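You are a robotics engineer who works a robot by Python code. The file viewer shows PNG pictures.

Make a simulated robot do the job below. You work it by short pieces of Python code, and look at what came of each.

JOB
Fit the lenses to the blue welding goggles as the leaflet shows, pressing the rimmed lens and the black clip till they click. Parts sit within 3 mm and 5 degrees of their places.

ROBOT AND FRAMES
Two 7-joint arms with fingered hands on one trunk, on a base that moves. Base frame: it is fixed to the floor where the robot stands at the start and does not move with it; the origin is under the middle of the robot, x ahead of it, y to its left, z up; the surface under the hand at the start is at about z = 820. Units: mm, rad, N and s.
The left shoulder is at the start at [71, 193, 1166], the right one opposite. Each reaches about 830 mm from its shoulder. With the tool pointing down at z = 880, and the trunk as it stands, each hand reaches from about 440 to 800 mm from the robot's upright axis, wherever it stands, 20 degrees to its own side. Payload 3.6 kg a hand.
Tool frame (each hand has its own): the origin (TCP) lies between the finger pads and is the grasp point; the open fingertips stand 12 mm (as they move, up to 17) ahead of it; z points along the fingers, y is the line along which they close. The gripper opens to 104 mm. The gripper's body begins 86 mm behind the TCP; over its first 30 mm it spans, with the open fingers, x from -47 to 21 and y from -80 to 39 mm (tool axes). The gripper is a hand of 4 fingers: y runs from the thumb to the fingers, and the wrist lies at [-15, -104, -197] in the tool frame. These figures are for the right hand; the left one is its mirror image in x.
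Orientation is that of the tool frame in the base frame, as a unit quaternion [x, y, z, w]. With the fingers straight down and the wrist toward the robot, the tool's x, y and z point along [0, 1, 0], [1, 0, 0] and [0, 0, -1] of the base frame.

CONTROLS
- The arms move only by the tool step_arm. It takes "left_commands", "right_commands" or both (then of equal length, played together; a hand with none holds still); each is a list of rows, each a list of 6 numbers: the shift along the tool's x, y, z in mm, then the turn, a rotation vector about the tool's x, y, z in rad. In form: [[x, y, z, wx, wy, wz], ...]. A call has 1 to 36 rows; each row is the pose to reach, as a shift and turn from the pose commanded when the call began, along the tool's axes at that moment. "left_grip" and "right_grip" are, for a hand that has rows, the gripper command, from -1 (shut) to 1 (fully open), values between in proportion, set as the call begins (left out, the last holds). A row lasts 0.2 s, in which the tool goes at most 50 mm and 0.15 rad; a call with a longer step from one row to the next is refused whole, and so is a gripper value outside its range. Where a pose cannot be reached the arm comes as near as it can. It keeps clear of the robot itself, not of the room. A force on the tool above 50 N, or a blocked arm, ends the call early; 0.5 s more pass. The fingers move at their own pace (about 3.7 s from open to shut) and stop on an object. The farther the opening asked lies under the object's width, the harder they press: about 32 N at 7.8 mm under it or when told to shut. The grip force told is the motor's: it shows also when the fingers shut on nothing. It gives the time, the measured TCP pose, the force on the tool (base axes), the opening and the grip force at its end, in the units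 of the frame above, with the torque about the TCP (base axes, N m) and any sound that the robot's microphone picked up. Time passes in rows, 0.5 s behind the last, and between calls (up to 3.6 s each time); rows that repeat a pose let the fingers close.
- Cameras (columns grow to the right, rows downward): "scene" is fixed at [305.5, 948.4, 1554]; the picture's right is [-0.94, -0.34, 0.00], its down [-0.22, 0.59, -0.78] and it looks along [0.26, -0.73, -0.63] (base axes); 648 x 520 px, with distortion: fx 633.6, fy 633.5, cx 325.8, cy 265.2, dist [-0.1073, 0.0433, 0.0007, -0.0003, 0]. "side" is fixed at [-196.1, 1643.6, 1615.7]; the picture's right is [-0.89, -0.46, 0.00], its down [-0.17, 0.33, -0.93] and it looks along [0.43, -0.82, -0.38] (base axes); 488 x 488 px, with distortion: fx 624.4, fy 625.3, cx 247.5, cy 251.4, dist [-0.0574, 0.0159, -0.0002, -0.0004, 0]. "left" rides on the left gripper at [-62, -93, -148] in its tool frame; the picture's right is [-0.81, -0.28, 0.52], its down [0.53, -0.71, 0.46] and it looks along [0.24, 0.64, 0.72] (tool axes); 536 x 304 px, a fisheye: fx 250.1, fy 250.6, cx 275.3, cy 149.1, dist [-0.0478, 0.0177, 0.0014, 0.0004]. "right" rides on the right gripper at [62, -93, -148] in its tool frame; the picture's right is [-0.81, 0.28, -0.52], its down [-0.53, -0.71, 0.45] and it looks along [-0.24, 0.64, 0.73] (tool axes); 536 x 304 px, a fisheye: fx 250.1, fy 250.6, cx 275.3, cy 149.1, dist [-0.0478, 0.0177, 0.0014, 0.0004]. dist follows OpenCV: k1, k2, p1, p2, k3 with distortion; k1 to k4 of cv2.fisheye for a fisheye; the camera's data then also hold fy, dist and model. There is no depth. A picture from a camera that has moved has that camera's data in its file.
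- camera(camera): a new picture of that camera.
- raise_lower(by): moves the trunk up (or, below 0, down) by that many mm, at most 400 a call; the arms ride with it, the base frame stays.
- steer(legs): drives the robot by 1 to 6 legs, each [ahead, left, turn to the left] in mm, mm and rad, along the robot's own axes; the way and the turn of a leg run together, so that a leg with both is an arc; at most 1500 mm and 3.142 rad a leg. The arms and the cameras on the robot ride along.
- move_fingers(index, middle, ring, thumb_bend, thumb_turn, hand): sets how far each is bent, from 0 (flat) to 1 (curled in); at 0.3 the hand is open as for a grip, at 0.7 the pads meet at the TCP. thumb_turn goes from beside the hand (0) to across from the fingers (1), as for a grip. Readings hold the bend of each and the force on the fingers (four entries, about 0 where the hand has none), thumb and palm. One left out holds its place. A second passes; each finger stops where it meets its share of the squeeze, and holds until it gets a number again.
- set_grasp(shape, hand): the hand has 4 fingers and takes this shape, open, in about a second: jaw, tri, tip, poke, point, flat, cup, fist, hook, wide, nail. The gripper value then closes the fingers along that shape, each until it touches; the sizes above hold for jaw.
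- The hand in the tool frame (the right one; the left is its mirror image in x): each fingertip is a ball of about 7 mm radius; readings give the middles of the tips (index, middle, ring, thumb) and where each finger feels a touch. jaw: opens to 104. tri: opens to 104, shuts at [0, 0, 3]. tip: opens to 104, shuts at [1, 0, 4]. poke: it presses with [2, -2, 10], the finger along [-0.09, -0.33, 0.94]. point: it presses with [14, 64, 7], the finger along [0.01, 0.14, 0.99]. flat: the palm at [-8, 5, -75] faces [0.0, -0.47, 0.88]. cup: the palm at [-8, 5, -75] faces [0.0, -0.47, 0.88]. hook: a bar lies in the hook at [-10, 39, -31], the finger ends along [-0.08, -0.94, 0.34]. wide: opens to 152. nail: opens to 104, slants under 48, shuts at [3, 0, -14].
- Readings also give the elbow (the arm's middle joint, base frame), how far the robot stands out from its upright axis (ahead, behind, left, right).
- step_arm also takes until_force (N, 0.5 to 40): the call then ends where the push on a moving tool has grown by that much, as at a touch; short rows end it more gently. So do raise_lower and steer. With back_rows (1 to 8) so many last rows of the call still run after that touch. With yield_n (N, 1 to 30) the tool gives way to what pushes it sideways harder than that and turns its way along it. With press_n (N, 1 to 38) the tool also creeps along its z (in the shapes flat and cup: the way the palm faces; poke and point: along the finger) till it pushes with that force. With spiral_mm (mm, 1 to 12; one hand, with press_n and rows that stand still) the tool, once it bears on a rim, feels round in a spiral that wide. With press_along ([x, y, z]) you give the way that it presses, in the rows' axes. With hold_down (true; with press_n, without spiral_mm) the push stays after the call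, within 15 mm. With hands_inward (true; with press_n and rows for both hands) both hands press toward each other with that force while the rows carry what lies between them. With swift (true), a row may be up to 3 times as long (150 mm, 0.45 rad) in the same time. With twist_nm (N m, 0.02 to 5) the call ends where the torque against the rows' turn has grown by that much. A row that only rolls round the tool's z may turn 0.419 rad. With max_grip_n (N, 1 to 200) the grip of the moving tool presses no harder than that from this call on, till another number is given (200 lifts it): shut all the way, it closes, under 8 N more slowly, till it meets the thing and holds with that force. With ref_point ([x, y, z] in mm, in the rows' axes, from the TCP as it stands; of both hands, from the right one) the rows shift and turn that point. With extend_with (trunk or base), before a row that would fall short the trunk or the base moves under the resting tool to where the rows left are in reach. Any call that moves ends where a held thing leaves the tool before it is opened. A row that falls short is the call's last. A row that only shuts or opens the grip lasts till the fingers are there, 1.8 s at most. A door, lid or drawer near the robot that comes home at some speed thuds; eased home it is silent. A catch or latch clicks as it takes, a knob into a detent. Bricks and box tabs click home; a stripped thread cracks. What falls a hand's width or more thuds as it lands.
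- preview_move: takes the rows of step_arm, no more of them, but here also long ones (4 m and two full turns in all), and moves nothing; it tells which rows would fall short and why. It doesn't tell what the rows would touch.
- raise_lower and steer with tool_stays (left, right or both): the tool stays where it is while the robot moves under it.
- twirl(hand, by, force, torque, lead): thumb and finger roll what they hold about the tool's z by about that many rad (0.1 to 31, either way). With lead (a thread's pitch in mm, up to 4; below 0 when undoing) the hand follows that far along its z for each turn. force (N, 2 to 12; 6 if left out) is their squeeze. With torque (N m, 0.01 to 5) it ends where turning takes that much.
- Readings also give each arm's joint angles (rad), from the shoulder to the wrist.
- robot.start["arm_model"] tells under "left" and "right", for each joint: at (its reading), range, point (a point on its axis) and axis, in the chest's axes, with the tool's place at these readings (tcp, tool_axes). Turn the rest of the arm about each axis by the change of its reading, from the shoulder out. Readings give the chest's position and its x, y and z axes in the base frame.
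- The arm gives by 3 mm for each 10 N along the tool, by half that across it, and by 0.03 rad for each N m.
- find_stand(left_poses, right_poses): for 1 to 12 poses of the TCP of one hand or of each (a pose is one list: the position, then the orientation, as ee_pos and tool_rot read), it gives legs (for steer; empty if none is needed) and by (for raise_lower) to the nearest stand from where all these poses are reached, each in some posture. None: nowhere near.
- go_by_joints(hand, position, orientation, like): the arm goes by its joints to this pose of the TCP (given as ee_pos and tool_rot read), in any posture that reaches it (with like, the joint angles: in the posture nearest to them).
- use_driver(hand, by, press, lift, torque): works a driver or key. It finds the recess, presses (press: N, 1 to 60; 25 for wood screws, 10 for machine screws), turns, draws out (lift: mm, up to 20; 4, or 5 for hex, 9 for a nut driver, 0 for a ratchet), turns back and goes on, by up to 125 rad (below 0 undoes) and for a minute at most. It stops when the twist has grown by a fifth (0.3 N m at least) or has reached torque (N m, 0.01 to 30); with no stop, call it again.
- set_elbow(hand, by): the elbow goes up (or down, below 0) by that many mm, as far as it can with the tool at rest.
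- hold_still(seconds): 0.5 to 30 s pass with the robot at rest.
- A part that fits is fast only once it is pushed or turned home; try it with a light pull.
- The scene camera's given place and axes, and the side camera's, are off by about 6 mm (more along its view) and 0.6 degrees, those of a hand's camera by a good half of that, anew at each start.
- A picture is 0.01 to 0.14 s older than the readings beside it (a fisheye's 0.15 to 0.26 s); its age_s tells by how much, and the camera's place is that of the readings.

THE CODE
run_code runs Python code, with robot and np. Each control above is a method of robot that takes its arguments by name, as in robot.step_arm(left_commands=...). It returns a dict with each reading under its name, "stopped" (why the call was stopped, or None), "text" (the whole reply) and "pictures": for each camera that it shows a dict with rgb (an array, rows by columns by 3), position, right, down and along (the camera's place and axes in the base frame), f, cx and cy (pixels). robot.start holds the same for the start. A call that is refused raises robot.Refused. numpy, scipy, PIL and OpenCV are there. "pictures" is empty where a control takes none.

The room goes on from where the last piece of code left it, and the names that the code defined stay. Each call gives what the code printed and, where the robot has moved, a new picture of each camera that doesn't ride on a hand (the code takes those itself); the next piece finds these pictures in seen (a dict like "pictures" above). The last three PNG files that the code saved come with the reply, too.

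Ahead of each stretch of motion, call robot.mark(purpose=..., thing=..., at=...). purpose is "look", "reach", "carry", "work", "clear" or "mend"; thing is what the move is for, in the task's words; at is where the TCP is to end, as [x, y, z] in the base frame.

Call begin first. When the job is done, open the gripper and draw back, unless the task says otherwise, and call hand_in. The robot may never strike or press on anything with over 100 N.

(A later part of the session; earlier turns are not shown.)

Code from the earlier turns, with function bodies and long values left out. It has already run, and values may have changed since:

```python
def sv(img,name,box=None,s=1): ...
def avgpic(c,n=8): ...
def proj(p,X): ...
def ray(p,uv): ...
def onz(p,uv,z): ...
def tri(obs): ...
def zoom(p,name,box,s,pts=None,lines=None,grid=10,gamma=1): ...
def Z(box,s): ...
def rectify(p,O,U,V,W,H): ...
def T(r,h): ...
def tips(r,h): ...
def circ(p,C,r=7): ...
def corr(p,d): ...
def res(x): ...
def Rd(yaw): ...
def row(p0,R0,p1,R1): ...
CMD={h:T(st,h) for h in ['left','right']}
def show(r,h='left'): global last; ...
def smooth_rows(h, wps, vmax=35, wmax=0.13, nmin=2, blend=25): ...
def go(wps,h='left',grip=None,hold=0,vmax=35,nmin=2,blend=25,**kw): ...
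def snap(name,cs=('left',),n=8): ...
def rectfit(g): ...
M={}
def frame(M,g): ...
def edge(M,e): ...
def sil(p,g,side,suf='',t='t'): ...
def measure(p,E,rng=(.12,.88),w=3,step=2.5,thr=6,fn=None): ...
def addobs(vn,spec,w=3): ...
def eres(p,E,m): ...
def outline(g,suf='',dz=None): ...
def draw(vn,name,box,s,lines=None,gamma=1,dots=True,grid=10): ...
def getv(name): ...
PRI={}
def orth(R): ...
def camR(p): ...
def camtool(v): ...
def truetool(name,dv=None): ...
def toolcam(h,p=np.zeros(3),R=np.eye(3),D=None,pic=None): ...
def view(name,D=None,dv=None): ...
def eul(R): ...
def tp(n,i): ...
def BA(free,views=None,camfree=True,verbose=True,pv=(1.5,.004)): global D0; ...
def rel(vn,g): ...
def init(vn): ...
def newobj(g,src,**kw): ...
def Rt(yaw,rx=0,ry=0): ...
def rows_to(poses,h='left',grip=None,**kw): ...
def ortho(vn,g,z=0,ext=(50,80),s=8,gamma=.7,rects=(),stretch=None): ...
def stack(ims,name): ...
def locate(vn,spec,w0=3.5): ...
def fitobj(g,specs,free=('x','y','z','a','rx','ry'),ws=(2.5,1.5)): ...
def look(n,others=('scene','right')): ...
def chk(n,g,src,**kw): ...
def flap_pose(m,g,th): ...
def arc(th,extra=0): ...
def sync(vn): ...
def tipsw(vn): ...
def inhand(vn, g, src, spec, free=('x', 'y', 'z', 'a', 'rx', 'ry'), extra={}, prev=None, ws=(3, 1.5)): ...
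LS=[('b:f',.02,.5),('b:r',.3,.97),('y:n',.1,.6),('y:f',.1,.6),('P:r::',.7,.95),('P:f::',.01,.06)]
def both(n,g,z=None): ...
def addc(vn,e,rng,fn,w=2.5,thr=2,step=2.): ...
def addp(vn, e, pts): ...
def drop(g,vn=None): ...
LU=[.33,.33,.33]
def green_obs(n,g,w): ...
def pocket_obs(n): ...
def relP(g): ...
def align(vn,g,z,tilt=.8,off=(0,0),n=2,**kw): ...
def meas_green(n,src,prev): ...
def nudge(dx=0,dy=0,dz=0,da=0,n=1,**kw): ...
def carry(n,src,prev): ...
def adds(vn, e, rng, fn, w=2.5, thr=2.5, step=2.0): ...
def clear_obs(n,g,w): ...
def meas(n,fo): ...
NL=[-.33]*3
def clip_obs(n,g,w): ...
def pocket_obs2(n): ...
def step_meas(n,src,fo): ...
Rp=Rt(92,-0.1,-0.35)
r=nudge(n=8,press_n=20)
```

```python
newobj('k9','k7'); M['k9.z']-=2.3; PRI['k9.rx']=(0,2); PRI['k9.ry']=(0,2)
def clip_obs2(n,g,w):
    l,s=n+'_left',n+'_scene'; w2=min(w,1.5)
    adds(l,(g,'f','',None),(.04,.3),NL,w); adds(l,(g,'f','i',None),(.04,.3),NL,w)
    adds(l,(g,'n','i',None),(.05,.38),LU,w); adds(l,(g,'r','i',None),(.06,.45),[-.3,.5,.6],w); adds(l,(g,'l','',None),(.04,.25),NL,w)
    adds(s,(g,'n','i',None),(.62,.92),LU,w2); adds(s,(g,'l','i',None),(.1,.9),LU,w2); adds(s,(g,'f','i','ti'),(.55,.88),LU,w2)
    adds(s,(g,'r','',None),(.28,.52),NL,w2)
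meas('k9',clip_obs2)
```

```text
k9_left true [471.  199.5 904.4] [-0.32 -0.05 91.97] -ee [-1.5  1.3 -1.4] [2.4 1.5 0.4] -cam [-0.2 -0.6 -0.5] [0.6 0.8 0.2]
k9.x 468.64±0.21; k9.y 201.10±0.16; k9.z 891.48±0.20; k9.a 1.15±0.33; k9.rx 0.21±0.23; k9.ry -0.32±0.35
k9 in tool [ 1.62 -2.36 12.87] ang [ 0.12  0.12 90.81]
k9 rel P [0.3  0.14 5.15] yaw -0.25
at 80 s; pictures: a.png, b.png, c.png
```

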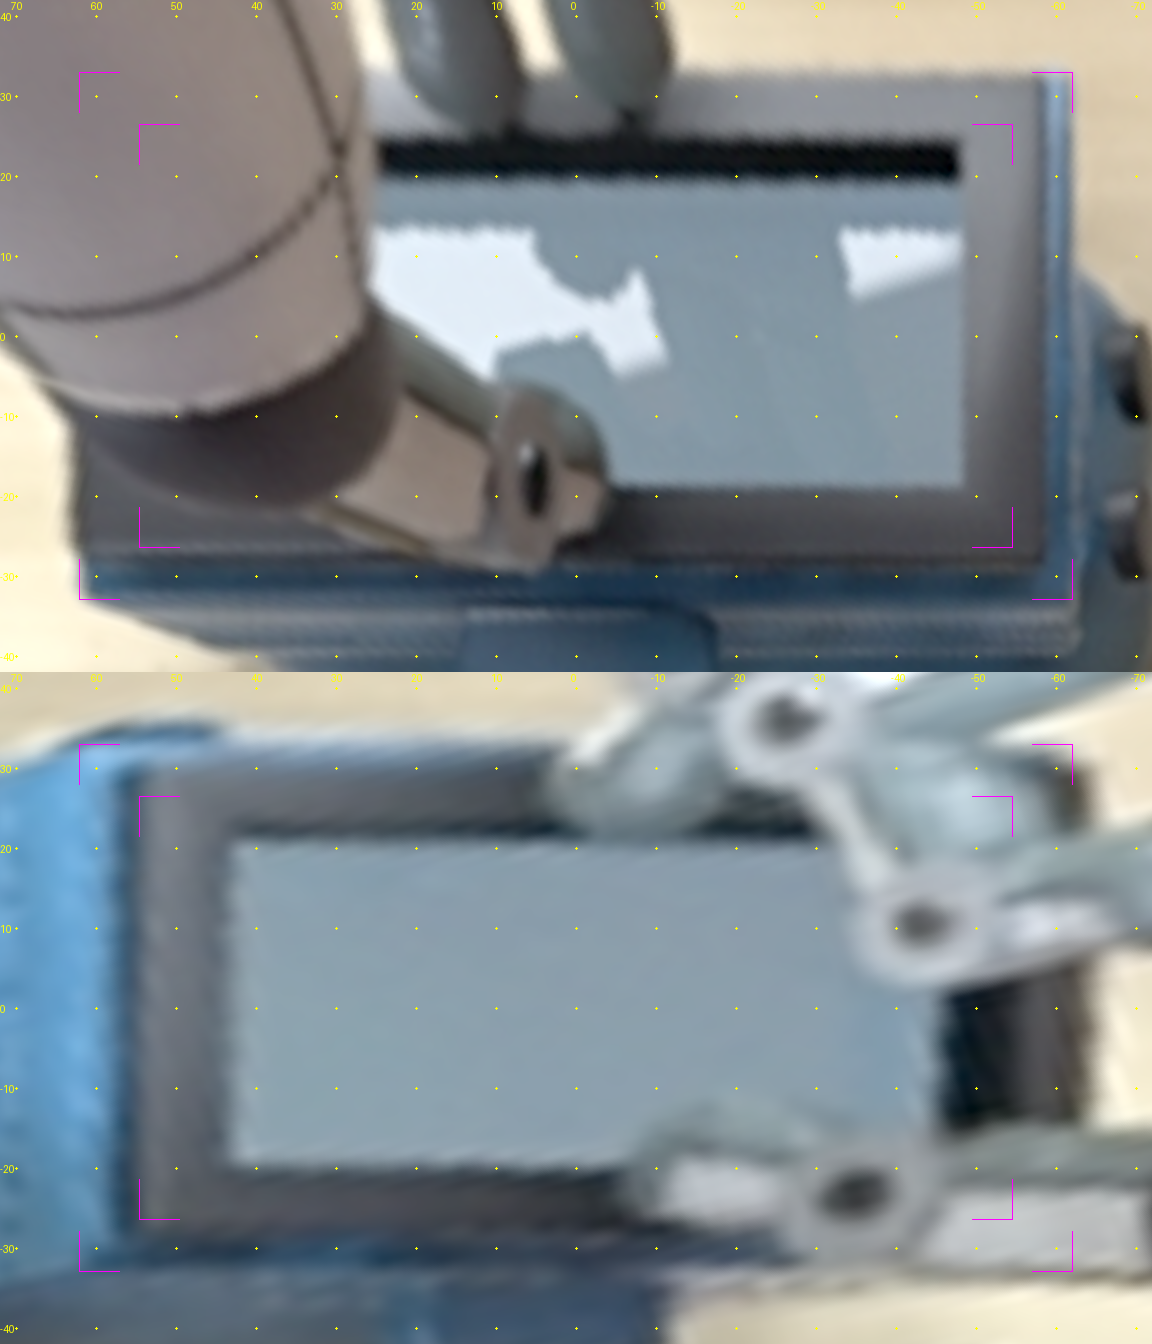

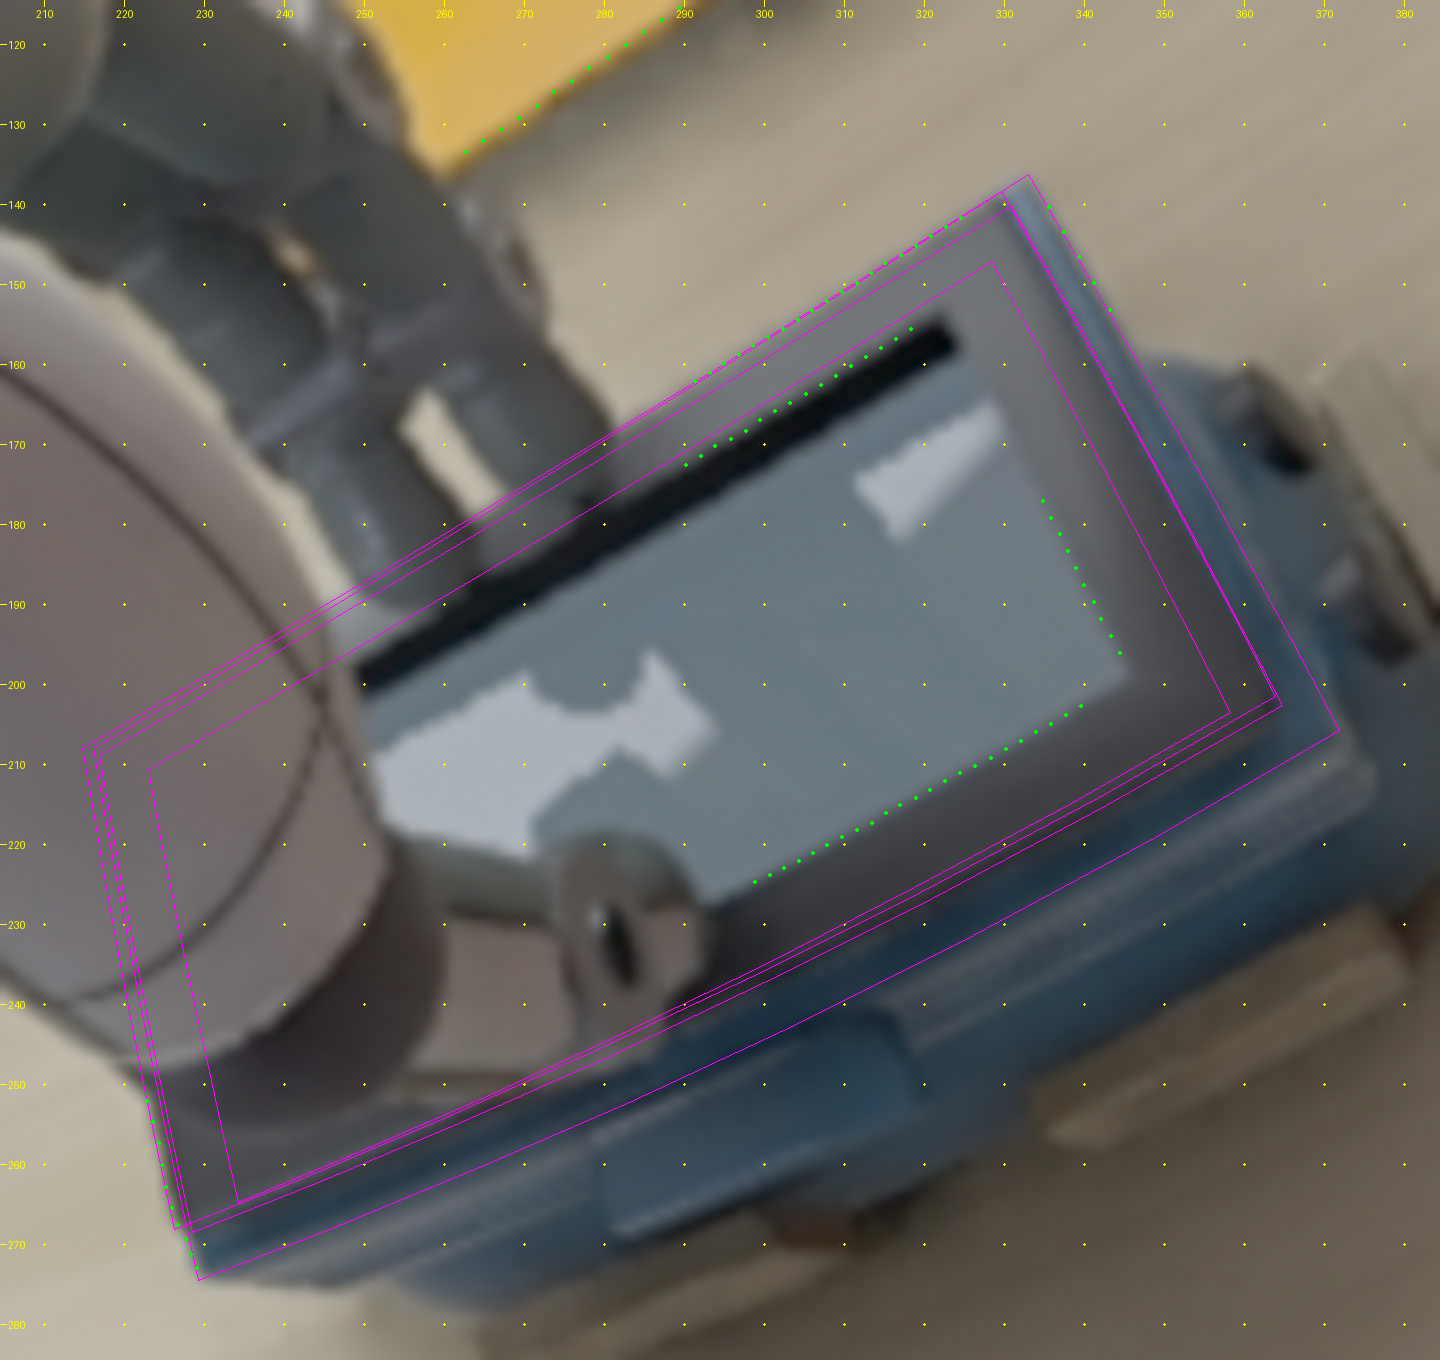

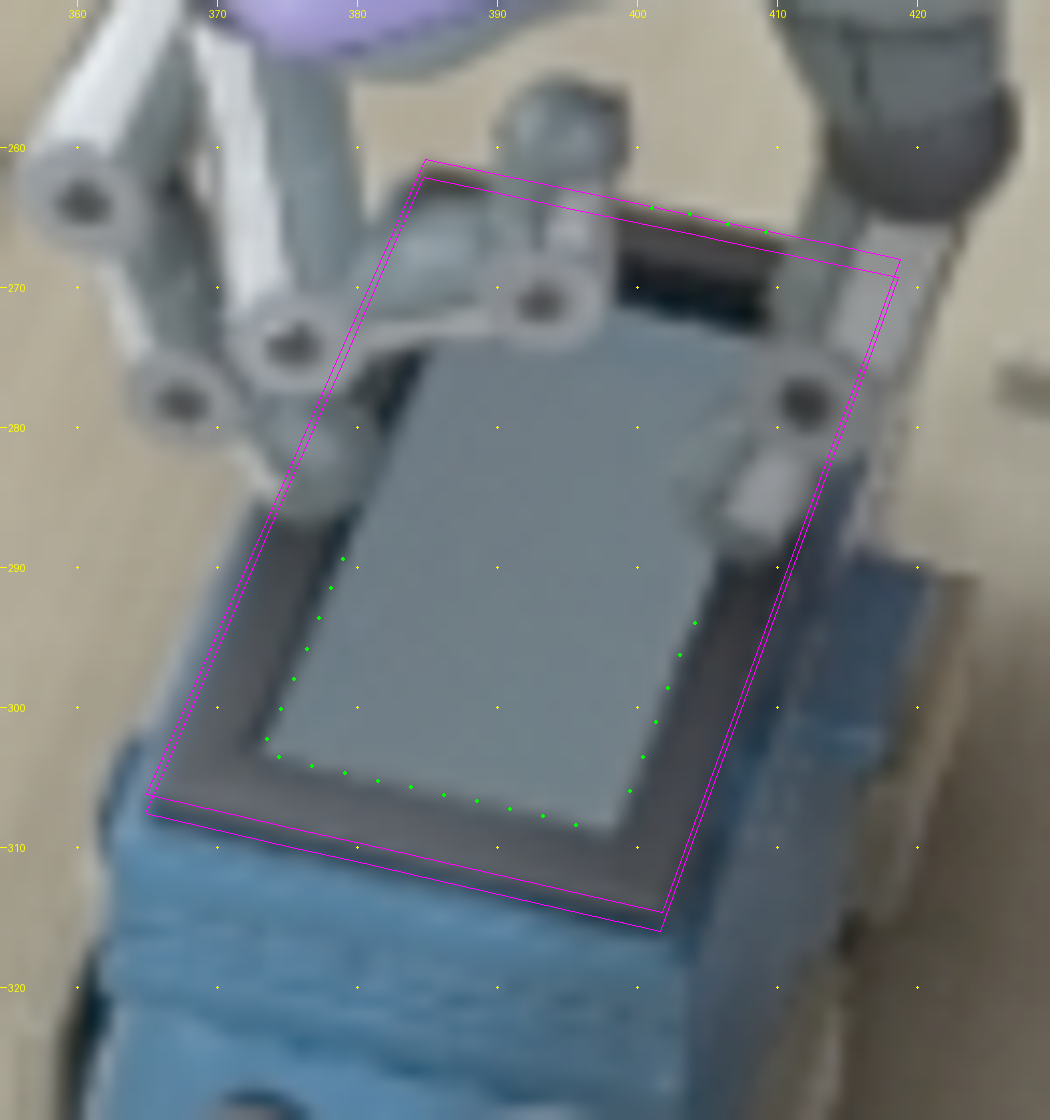

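```python
sync('k9_left')
robot.mark(purpose='clear',thing='black clip',at=[462,275,1020])
p,R=CMD['left']
rows=smooth_rows('left',[(p+[0,0,50],R),((462,275,1025),R)])
print(robot.preview_move(left_commands=rows)['text'][:300])
r=go([(p+[0,0,28],R)],nmin=3)
if not r['stopped']:
    look('k10',('scene',))
    r=go([(p+[0,5,65],R),((462,275,1025),R)],grip=1.0,vmax=22)
look('k11',('scene','side'))
sv(seen['scene']['rgb'],'x.png',(340,230,450,370),6) if False else None
draw('k11_scene','c.png',(340,240,440,365),9,gamma=.7,lines=[])
```

```text
every row is in reach
left fingertips at the last pose, as now bent (base frame): [[487.0, 267.0, 1014.0], [484.0, 284.0, 1014.0], [456.0, 299.0, 1079.0], [438.0, 273.0, 1015.0]]
t 81.3 stopped stopped in row 4 (left hand): the held thing left the tool; the commanded pose is now the measured one pos [472.3 200.1 922.5] eul [-0.17 -0.32 91.95] F [0.3, 0.2, -0.7] Tq [0.01, -0.02, -0.01] w 34.5 gf 0.0
  tips [[-7.4, 24.2, 4.6], [9.5, 24.0, 2.5], [24.9, -6.5, -55.6], [-0.1, -24.2, 2.9]] ff [0.0, 0.1, 0.0, 0.0, 0.0, 0.1] bend [0.57, 0.57, 0.95, 0.57, 1.0]
   left joints allow a turn about the tool's z of [4.014, -0.349]
   stopped in row 4 (left hand) the held thing left the tool; the commanded pose is now the measured one
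camtool [472.691 200.555 920.547] [-0.15 -0.38 91.85]
at 81 s; pictures: scene, side, c.png
```

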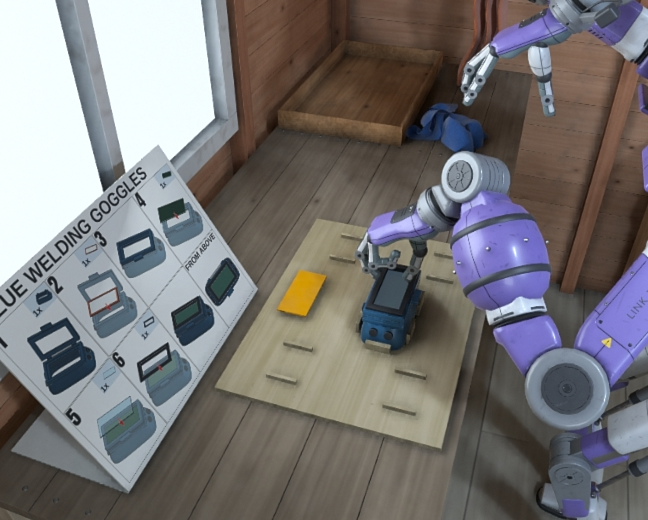

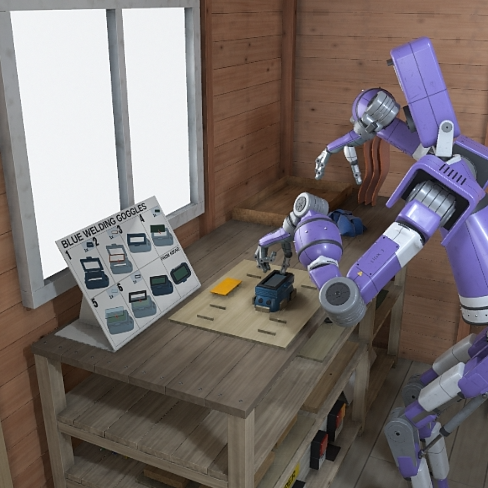

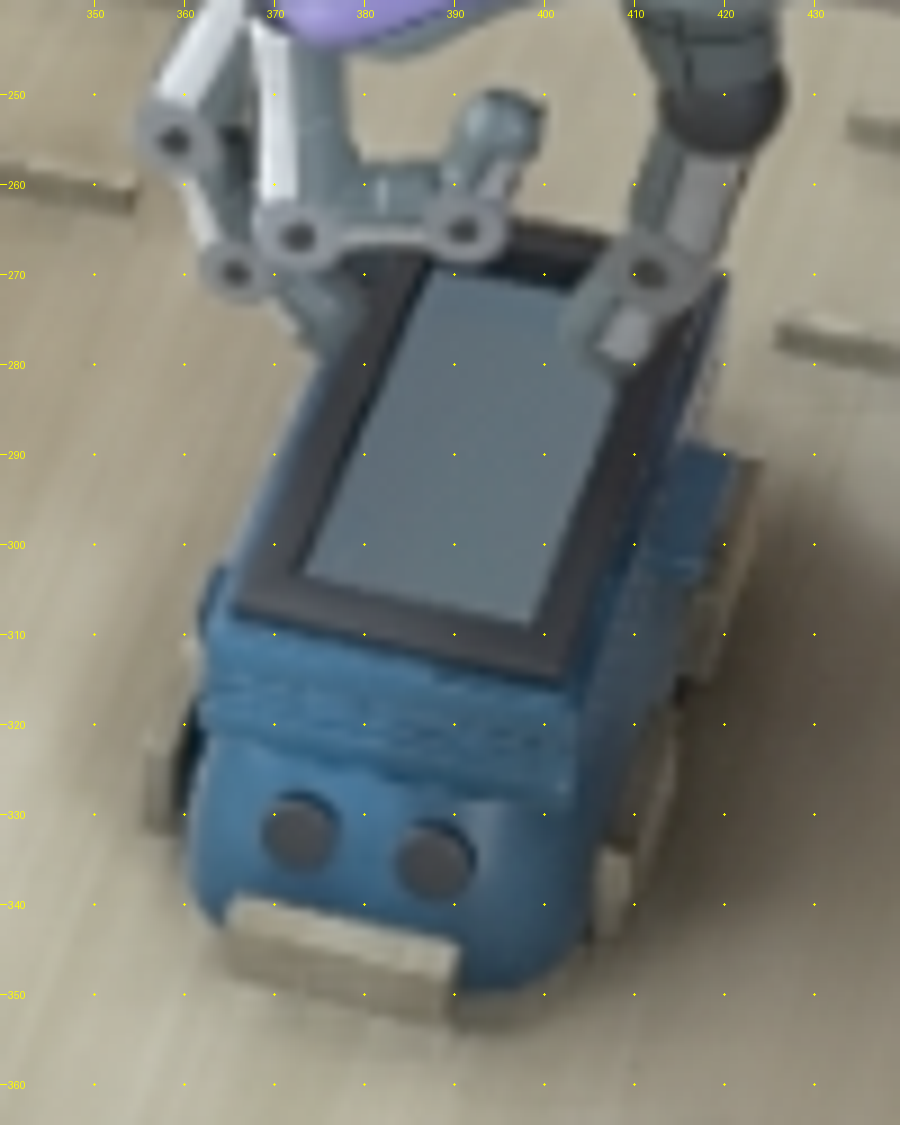

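```python
locate('k11_left',LS[:4],w0=3)
newobj('k11','k9'); PRI['k11.rx']=(0,2); PRI['k11.ry']=(0,2)
def clip_obs3(n,g,w):
    l,s=n+'_left',n+'_scene'; w2=min(w,1.5)
    adds(l,(g,'f','i',None),(.04,.33),NL,w);adds(l,(g,'f','i',None),(.6,.8),NL,w)
    adds(l,(g,'n','i',None),(.05,.45),LU,w); adds(l,(g,'r','i',None),(.06,.45),[-.3,.5,.6],w); adds(l,(g,'l','',None),(.04,.25),NL,w)
    adds(s,(g,'n','i',None),(.4,.92),LU,w2); adds(s,(g,'l','i',None),(.1,.9),LU,w2); adds(s,(g,'f','i','ti'),(.2,.88),LU,w2)
    adds(s,(g,'r','',None),(.34,.6),NL,w2)
meas('k11',clip_obs3)
# direct comparison of scene edges
for n in('k7','k9','k11'):
    pass
ims=[ortho(v,'P',ext=(42,72),rects=[(M['P.W'],M['P.L']),(M['k9.W'],M['k9.L'])],stretch=.6) for v in ('k7_scene','k11_scene')]
stack(ims,'c.png')
```

```text
k11_left true [471.3 200.7 917.5] [-0.08 -0.38 91.9 ] -ee [-1.   0.6 -5. ] [ 1.   1.6 -0.7] -cam [-1.4  0.2 -3.1] [0.1 1.2 0.9]

k11_left true [471.2 200.7 917.4] [-0.1  -0.39 91.94] -ee [-1.1  0.6 -5.1] [ 1.1  1.1 -0.1] -cam [-1.5  0.1 -3.1] [0.2 0.7 1.6]
k11.x 468.62±0.19; k11.y 200.95±0.15; k11.z 891.50±0.20; k11.a 1.15±0.24; k11.rx 0.20±0.22; k11.ry -0.16±0.39
k11 in tool [ 0.21 -2.64 25.92] ang [-0.2  -0.1  90.79]
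k11 rel P [ 0.28 -0.01  5.18] yaw -0.25
at 81 s; pictures: a.png, b.png, c.png
```

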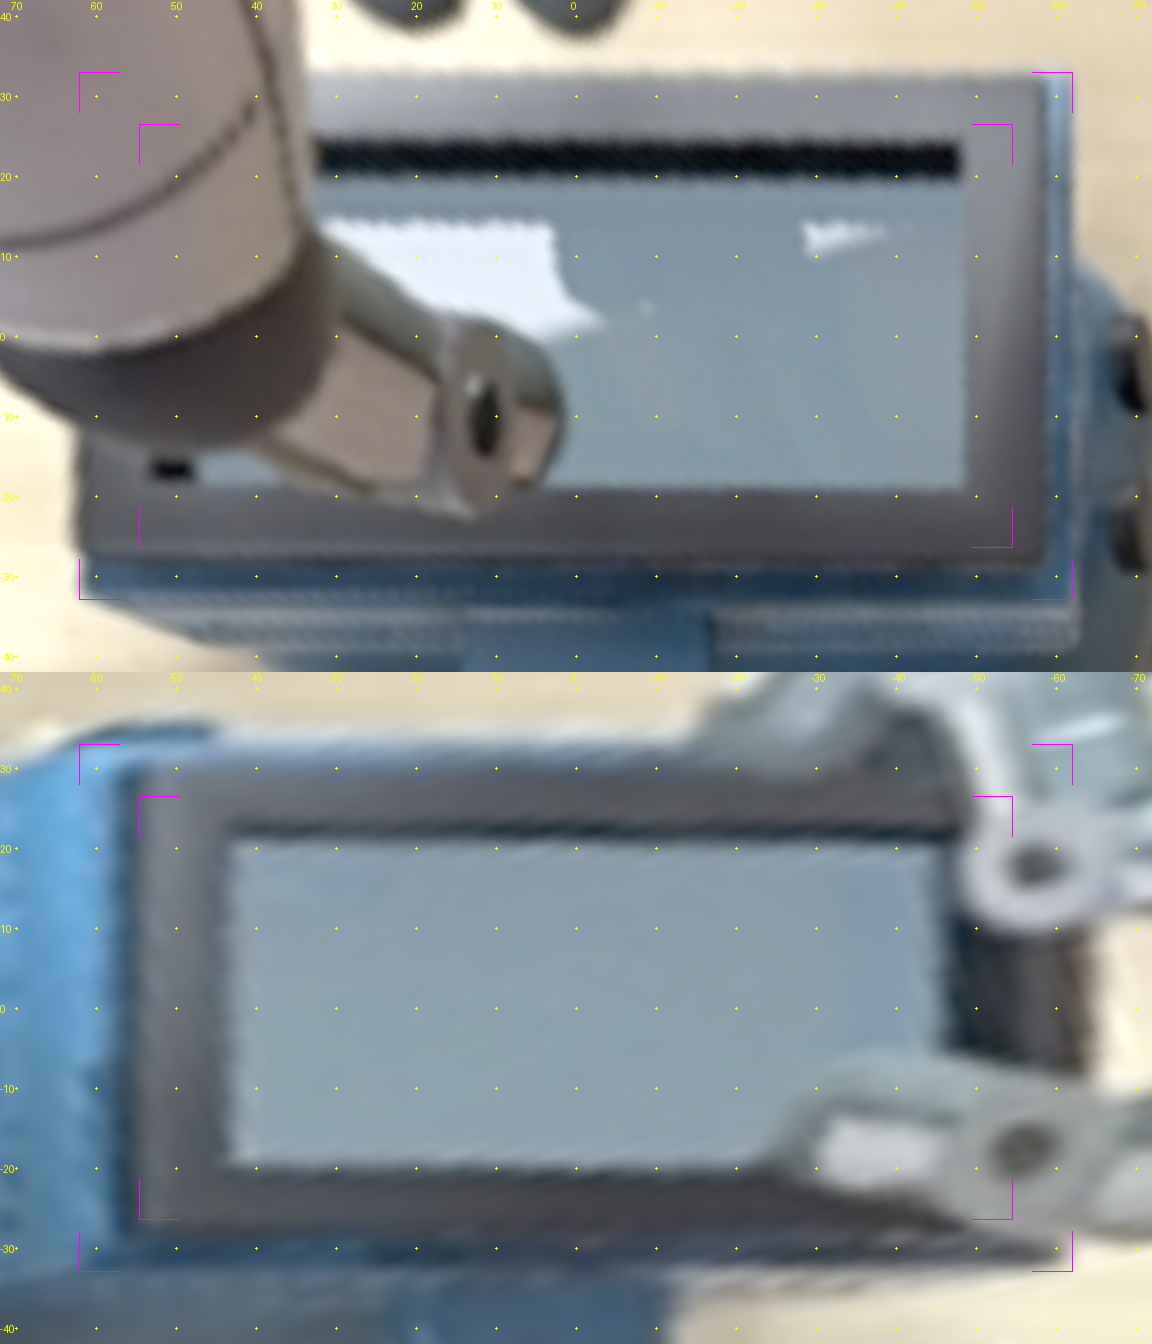

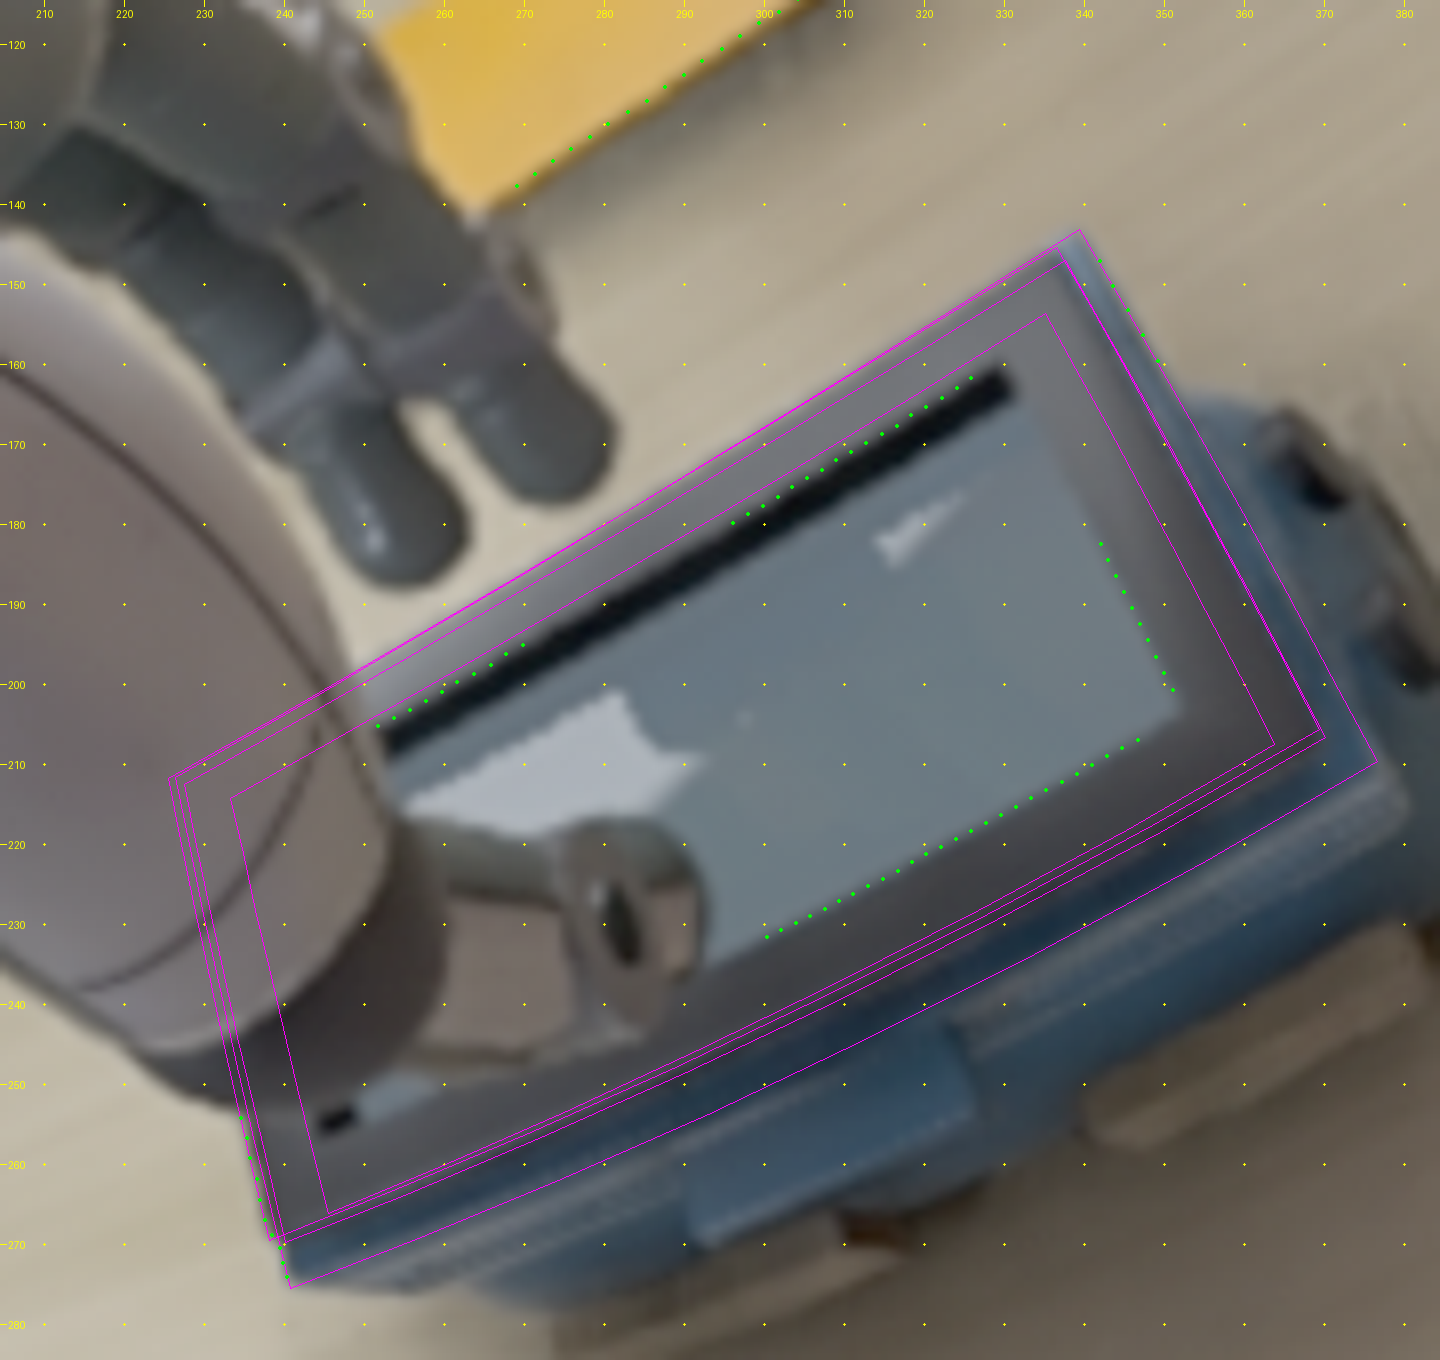

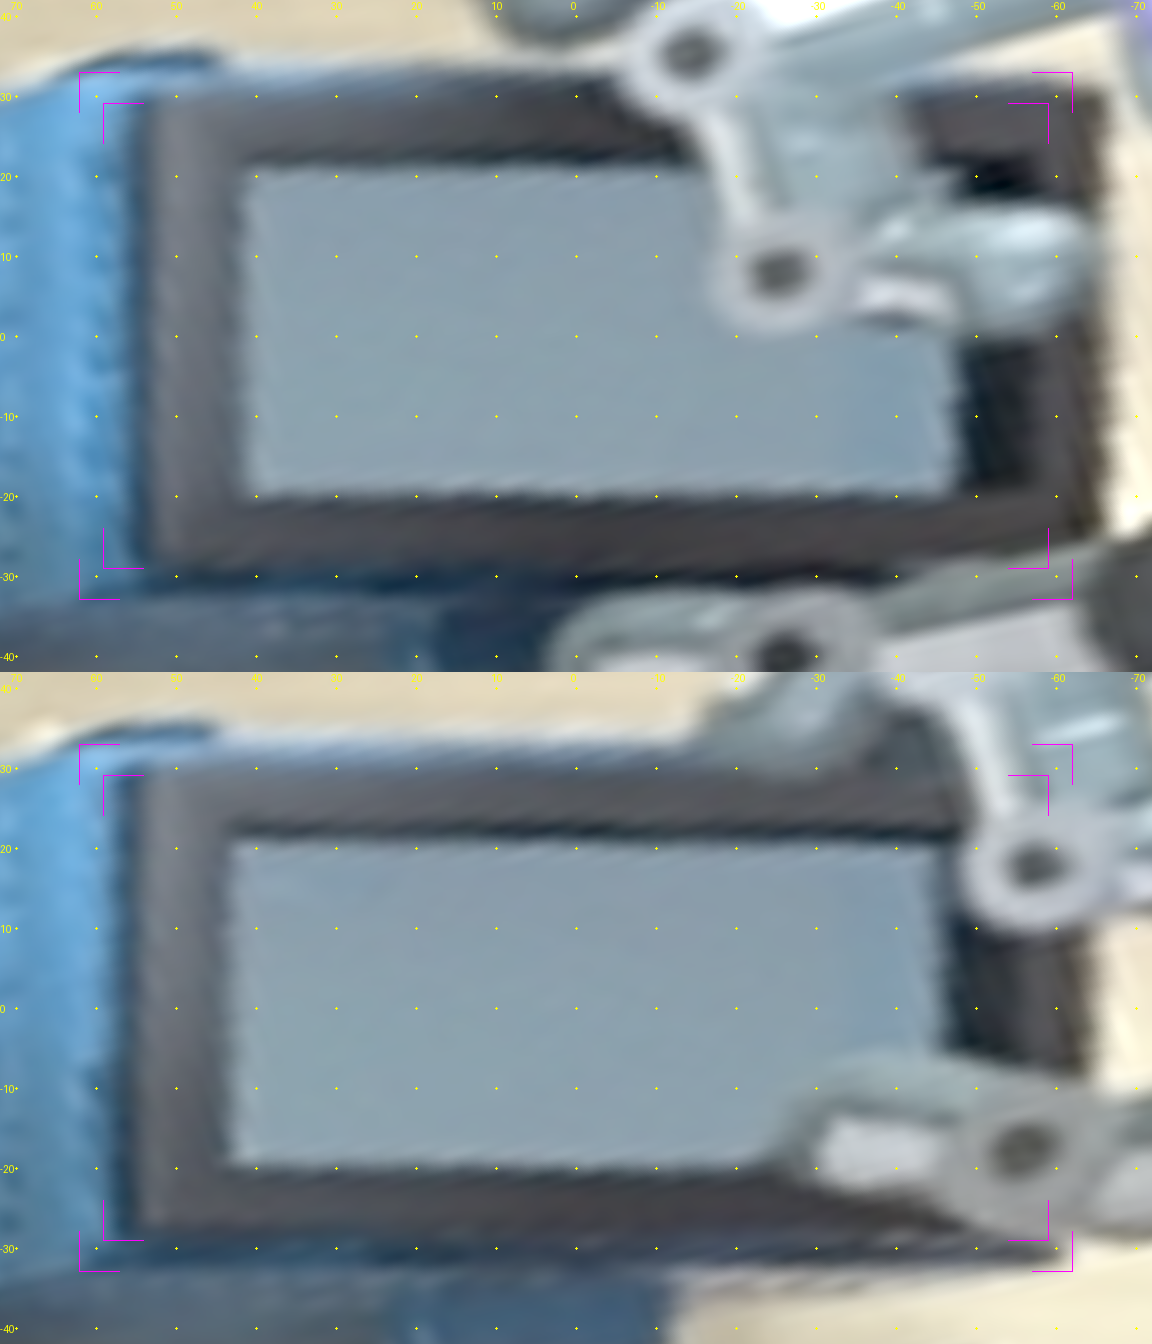

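```python
p,R=CMD['left']
robot.mark(purpose='clear',thing='blue welding goggles',at=[465,255,1030])
r=go([(p+[0,3,45],R),((465,255,1030),R)],grip=1.0,vmax=16)
look('z',('scene','side'))
draw('z_left','a.png',(200,100,536,304),4,gamma=.7,lines=[])
draw('z_scene','b.png',(0,135,270,500),4,gamma=.9,lines=[])
draw('z_scene','c.png',(260,220,460,380),6,gamma=.7,lines=[])
print(r['text'][-200:])
```

```text
t 83.9 stopped None pos [ 466.7  253.7 1032.2] eul [-0.17 -0.32 91.95] F [0.3, 0.2, 0.1] Tq [-0.01, 0.01, 0.03] w 102.7 gf 0.0
  tips [[-8.6, 58.5, 3.4], [8.9, 59.0, 3.4], [24.9, -6.0, -55.1], [0.3, -58.8, 1.4]] ff [0.0, 0.0, 0.0, 0.0, 0.0, 0.0] bend [0.3, 0.3, 0.95, 0.3, 0.97]
   left joints allow a turn about the tool's z of [3.665, -2.094]
camtool [ 465.726  254.243 1031.078] [-0.07 -0.34 91.91]
.0, 138.0]
robot x, y, heading: [1.6, -1.2, -0.006]
stands out: [541.0, 260.0, 535.0, 292.0]
chest position: [54.3, -0.8, 1174.4]
chest axes: [[0.88, 0.0, -0.475], [0.0, 1.0, 0.0], [0.475, 0.0, 0.88]]
at 84 s; pictures: scene, side, a.png, b.png, c.png
```

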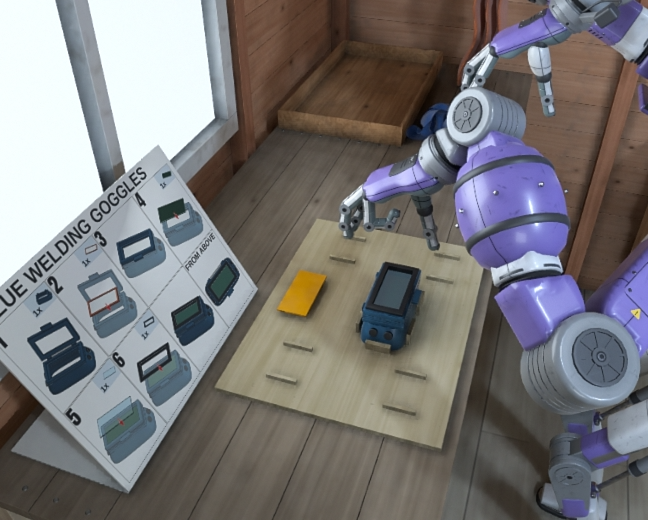

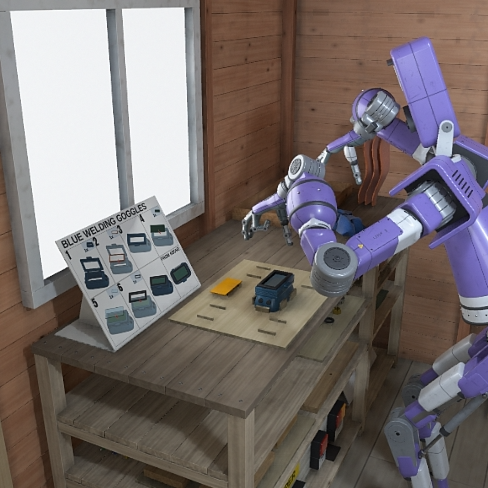

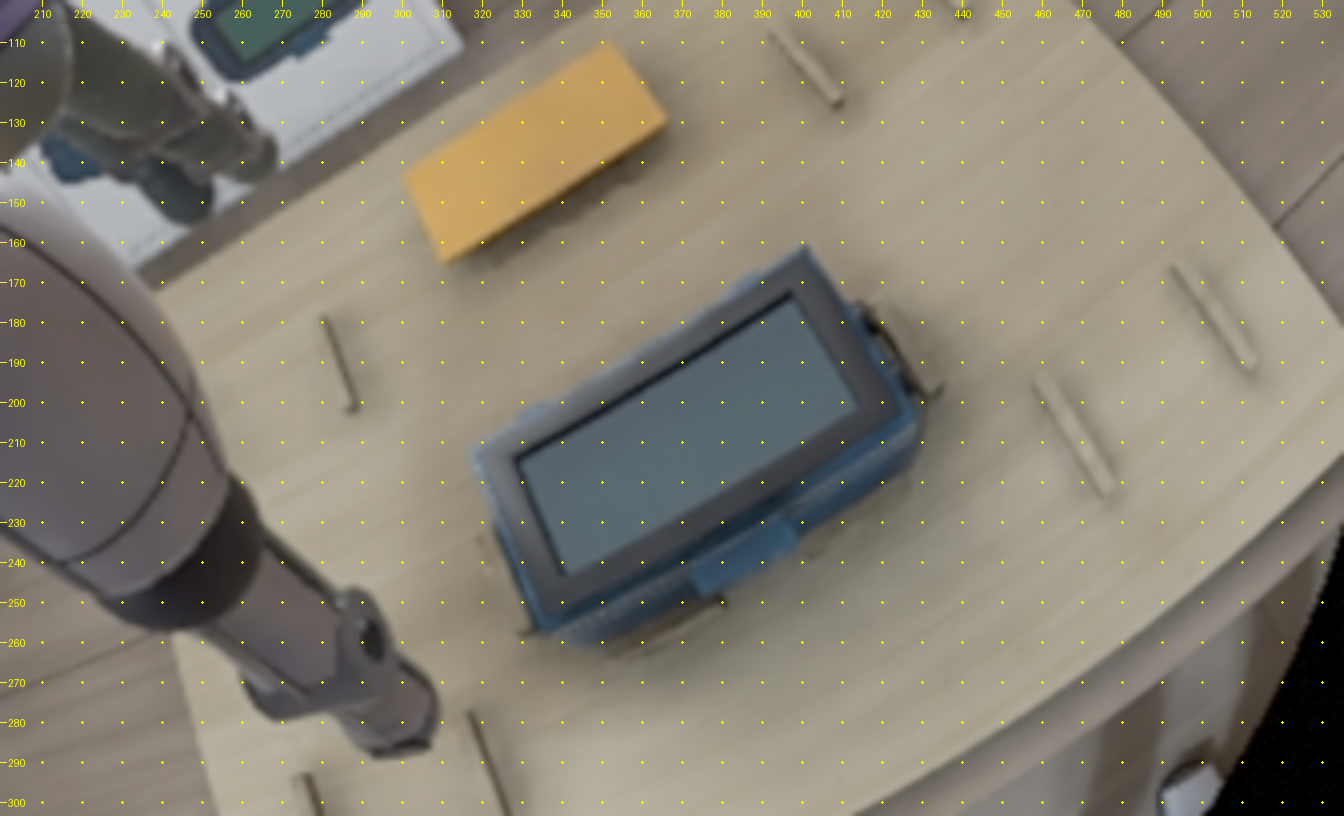

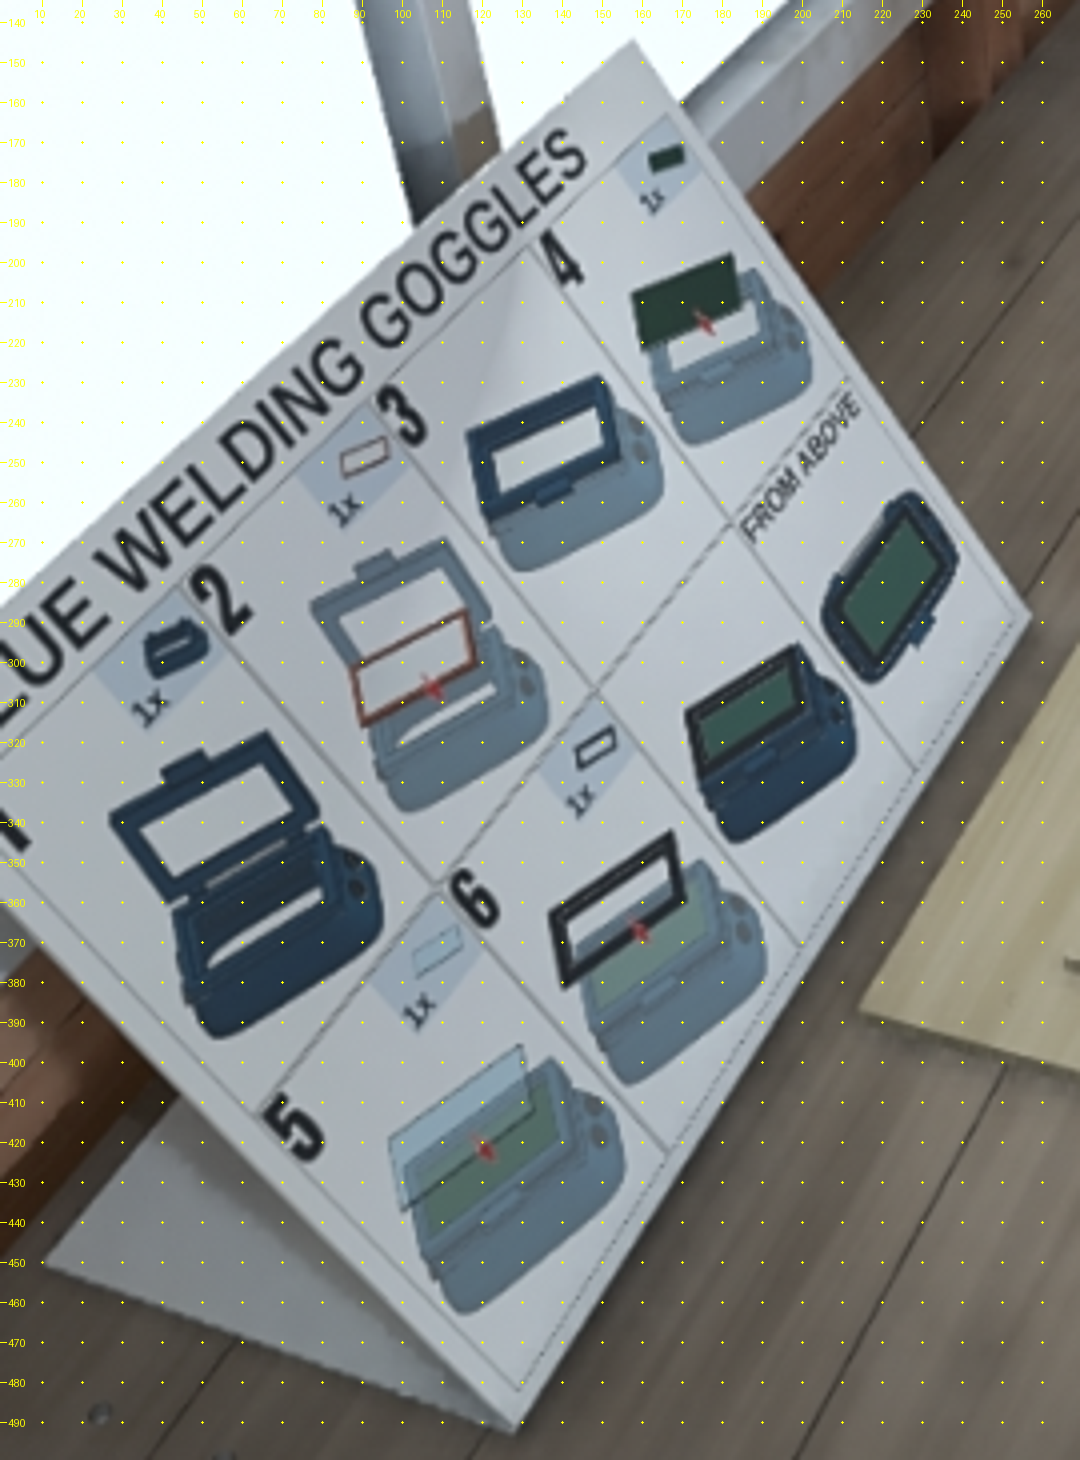

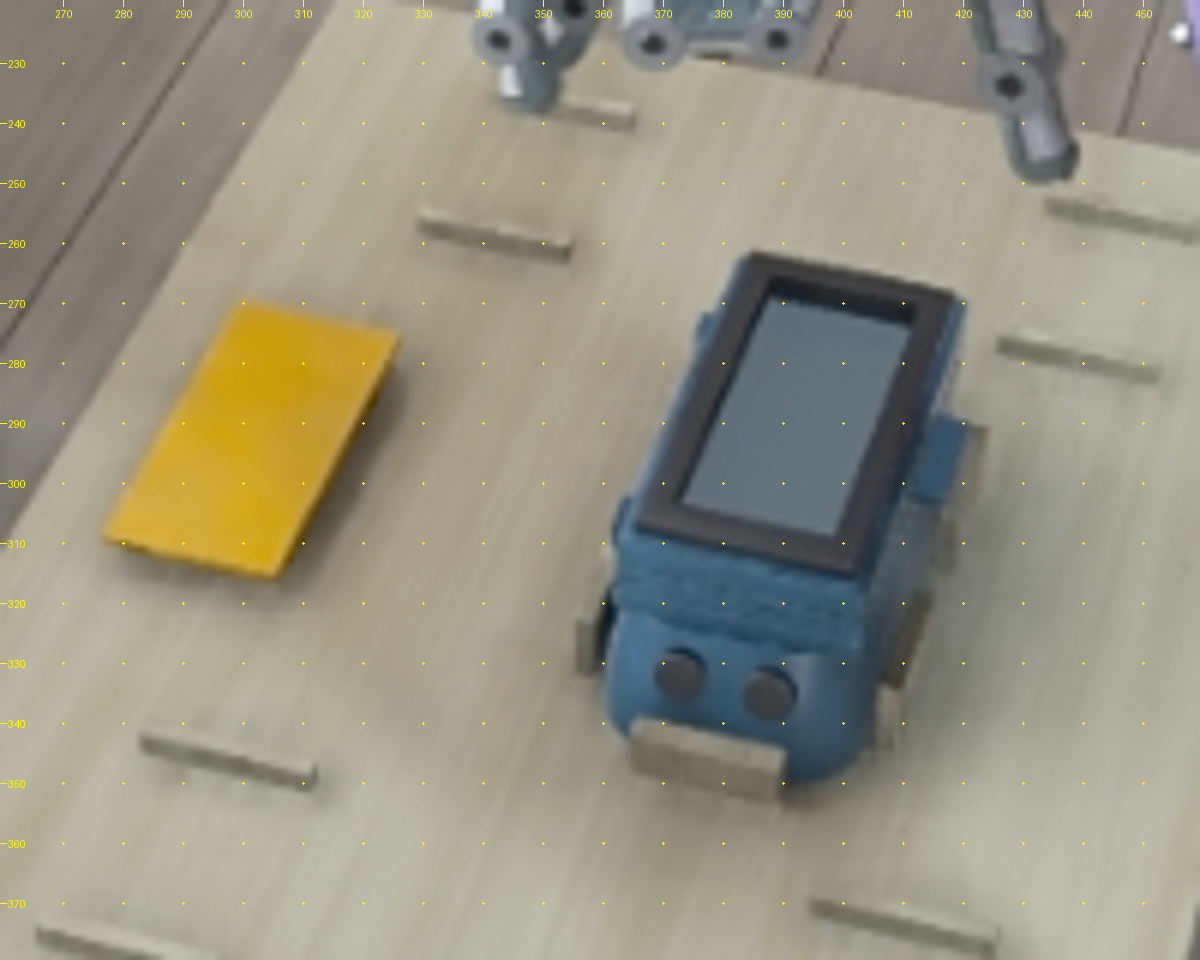

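Request:
hand_in()

```text
Handed in.
```

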